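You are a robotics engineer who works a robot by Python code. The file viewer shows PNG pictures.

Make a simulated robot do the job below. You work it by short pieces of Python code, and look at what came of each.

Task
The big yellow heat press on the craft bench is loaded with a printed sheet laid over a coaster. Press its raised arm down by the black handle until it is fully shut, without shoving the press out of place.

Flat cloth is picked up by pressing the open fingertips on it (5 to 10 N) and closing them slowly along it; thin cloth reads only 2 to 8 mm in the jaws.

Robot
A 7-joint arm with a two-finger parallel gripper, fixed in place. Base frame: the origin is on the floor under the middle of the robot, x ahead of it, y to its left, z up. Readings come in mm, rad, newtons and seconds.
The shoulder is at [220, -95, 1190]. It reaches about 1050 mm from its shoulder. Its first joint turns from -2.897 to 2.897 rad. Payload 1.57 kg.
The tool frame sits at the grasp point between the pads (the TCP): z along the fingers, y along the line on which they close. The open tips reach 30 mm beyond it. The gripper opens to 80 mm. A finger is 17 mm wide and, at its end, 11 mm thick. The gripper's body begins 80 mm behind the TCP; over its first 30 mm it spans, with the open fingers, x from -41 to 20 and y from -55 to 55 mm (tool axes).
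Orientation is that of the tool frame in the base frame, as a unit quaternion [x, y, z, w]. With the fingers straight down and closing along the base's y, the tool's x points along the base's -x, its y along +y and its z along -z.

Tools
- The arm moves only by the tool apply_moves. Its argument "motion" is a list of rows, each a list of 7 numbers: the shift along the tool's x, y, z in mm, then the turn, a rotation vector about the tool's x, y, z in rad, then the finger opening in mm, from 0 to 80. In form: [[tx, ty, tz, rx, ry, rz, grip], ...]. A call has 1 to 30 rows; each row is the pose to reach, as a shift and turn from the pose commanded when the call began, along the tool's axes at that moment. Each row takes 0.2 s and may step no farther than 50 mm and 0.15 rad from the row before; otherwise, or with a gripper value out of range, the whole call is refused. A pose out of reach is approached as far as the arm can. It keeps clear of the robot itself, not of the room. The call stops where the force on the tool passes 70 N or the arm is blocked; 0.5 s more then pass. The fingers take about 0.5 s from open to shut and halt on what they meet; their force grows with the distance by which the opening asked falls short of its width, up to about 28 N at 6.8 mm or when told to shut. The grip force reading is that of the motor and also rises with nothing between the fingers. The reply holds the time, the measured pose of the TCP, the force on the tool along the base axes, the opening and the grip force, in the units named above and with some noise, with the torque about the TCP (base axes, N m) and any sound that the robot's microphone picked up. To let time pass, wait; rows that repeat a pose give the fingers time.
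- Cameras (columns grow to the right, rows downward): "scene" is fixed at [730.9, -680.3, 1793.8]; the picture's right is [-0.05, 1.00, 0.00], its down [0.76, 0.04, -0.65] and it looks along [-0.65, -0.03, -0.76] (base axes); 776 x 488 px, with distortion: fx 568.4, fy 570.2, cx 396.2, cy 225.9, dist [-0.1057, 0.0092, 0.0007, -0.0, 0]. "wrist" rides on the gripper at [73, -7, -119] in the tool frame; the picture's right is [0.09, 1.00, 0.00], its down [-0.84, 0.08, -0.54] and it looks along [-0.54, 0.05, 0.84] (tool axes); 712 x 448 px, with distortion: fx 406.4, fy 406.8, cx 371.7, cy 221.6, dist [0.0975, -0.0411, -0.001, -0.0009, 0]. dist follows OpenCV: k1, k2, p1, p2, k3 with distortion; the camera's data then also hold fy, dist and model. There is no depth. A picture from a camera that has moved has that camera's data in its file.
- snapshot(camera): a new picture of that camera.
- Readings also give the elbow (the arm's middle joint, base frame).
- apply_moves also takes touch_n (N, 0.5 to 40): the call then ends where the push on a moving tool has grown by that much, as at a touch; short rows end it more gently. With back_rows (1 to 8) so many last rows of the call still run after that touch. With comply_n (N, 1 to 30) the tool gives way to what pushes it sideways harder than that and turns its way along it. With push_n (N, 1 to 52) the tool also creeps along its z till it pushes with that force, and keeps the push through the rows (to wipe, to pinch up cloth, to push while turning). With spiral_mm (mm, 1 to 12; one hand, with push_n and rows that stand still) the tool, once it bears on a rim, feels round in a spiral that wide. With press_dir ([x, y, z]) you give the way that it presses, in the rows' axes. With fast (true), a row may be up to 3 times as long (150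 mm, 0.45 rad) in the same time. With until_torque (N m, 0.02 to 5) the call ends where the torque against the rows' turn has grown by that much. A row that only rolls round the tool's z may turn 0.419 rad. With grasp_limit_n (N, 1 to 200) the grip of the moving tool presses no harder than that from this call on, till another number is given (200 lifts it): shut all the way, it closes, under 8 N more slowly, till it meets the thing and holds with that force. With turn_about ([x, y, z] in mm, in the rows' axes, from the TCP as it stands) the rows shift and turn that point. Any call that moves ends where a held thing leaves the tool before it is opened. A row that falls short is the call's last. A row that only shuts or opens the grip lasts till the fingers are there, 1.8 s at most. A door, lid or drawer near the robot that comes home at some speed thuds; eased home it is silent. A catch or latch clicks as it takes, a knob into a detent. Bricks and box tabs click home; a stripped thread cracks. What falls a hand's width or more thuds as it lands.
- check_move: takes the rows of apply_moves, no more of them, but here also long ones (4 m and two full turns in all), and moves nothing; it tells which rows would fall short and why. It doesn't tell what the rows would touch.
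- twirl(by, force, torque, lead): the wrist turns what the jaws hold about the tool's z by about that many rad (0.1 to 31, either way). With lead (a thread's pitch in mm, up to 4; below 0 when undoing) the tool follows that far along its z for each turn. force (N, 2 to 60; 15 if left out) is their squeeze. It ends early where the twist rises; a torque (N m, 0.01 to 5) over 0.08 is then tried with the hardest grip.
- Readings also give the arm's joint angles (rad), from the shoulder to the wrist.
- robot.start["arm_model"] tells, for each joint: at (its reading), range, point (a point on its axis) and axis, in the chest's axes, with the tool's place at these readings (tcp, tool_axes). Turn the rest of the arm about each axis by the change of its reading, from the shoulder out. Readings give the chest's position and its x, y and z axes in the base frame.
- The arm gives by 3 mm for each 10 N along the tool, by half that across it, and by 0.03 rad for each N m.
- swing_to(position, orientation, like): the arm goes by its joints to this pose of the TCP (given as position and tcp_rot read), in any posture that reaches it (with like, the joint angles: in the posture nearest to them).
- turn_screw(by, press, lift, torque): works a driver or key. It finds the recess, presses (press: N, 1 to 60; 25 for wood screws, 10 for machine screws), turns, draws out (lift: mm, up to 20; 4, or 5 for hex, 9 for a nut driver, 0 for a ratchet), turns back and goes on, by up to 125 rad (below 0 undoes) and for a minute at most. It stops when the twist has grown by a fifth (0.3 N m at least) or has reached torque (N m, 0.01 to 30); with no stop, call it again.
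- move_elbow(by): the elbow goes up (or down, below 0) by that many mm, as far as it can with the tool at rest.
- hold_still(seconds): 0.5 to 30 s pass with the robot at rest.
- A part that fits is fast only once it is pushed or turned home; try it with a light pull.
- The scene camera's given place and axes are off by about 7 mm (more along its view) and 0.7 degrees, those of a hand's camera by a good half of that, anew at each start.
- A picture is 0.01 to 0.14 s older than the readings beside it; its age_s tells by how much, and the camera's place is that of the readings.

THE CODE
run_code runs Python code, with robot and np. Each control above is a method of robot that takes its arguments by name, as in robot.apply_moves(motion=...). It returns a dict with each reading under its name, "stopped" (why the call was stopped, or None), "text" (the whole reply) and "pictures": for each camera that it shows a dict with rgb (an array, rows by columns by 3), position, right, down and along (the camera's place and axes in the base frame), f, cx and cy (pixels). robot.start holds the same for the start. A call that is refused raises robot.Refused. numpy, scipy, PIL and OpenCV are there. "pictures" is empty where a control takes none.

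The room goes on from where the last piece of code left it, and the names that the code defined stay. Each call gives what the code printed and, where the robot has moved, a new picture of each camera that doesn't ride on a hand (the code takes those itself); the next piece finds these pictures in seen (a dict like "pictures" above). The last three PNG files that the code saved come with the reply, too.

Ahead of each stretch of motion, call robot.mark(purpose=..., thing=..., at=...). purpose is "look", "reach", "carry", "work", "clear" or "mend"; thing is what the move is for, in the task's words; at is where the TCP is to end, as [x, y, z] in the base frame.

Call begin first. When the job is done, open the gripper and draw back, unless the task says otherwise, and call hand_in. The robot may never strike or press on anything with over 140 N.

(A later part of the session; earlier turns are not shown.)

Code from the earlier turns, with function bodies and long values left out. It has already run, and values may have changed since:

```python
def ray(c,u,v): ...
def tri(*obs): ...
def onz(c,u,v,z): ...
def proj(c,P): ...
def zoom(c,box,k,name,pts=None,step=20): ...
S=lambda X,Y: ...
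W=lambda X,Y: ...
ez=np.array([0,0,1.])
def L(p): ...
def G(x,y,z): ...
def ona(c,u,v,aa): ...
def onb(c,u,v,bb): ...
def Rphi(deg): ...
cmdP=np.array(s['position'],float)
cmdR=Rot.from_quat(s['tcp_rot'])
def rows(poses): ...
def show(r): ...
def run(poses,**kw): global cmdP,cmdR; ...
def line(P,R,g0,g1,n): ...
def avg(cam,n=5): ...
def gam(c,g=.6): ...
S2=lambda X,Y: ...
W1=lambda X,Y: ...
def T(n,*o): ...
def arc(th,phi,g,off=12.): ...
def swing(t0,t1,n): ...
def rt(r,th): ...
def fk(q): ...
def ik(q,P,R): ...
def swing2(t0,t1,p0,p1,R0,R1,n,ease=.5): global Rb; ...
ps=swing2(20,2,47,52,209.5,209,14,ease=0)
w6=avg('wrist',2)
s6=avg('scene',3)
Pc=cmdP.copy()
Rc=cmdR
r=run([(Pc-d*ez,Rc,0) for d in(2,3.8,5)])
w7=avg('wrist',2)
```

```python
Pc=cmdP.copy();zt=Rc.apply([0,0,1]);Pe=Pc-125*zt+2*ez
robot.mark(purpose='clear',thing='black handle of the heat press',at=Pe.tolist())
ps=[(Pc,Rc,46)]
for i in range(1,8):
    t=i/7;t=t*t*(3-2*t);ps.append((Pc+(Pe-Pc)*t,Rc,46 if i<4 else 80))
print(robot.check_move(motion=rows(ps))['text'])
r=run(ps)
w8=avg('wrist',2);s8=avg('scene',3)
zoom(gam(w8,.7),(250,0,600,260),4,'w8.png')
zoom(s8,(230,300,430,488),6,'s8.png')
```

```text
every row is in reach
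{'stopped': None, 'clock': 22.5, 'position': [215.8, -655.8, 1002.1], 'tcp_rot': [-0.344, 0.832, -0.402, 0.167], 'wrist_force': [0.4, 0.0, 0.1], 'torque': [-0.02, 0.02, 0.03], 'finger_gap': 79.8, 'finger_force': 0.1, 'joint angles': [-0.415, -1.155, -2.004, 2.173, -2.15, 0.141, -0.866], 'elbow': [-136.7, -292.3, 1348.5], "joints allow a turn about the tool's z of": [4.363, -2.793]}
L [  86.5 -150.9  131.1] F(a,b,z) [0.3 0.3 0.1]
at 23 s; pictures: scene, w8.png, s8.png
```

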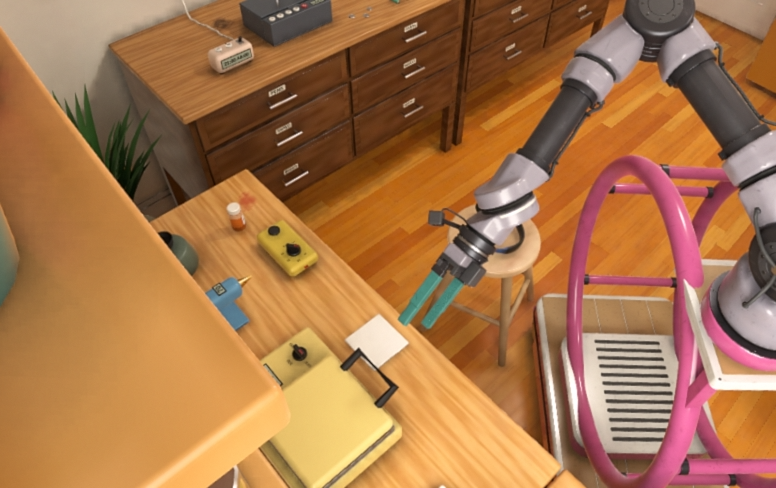

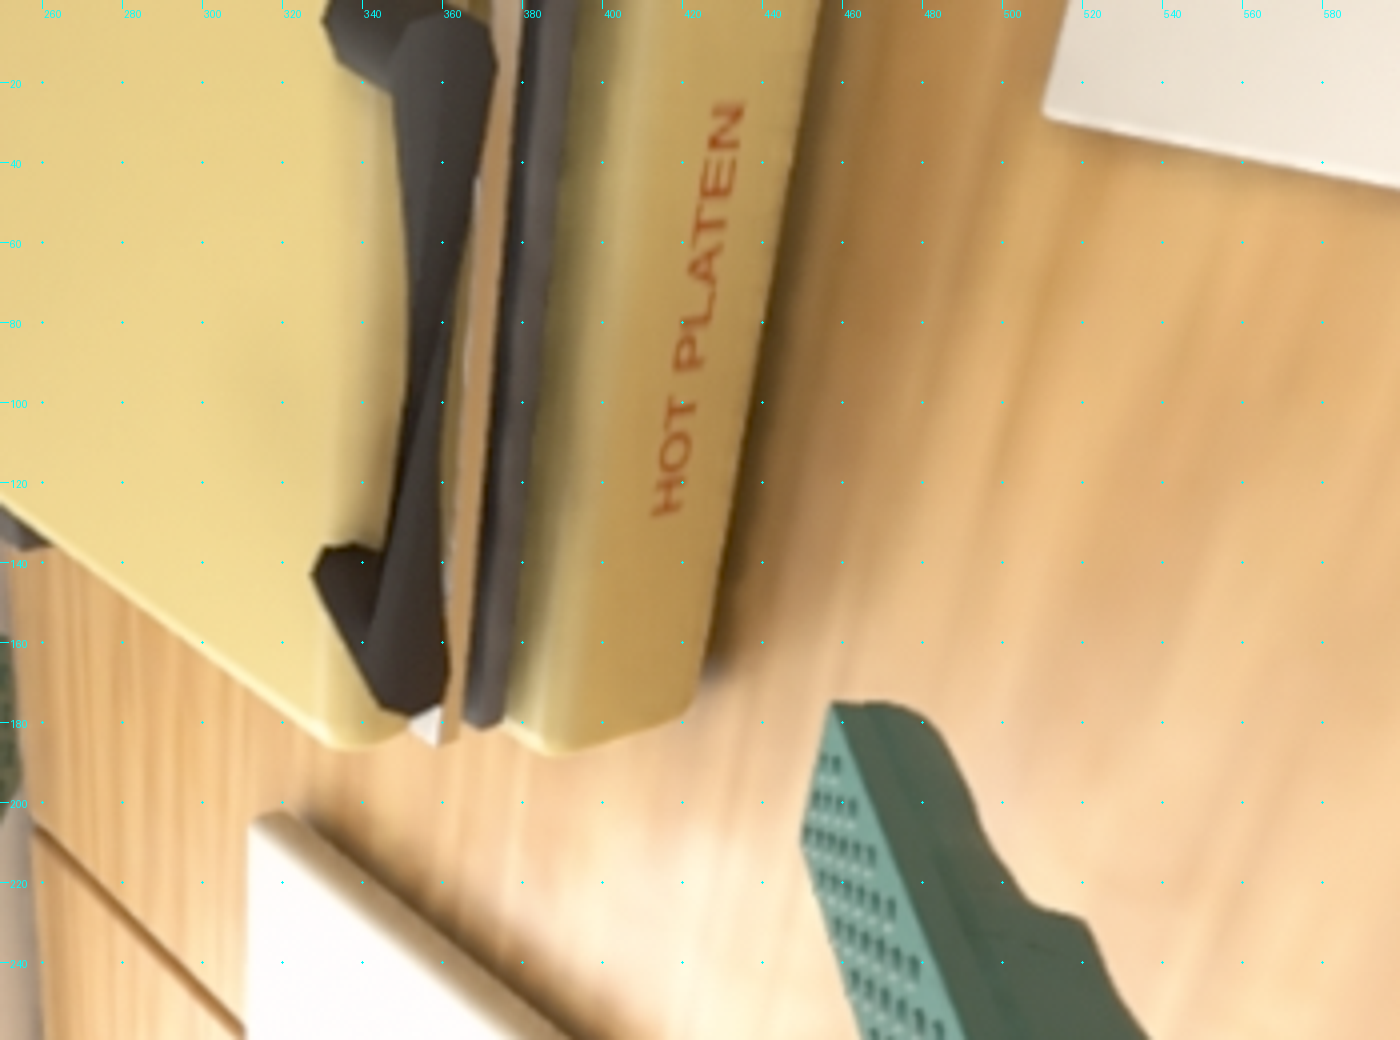

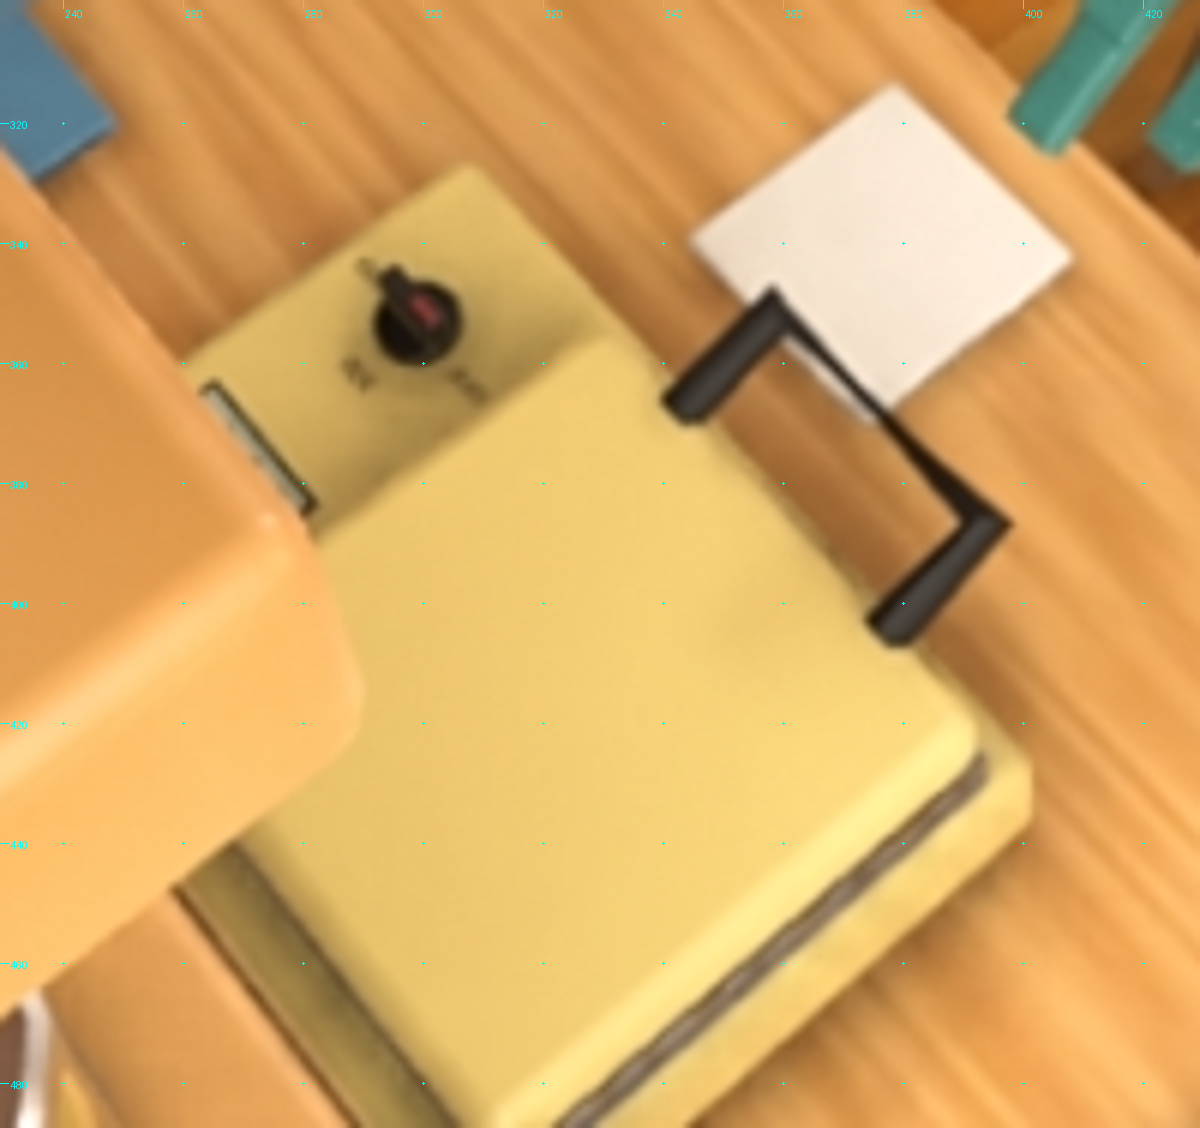

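Request:
hand_in()

```text
Handed in.
```

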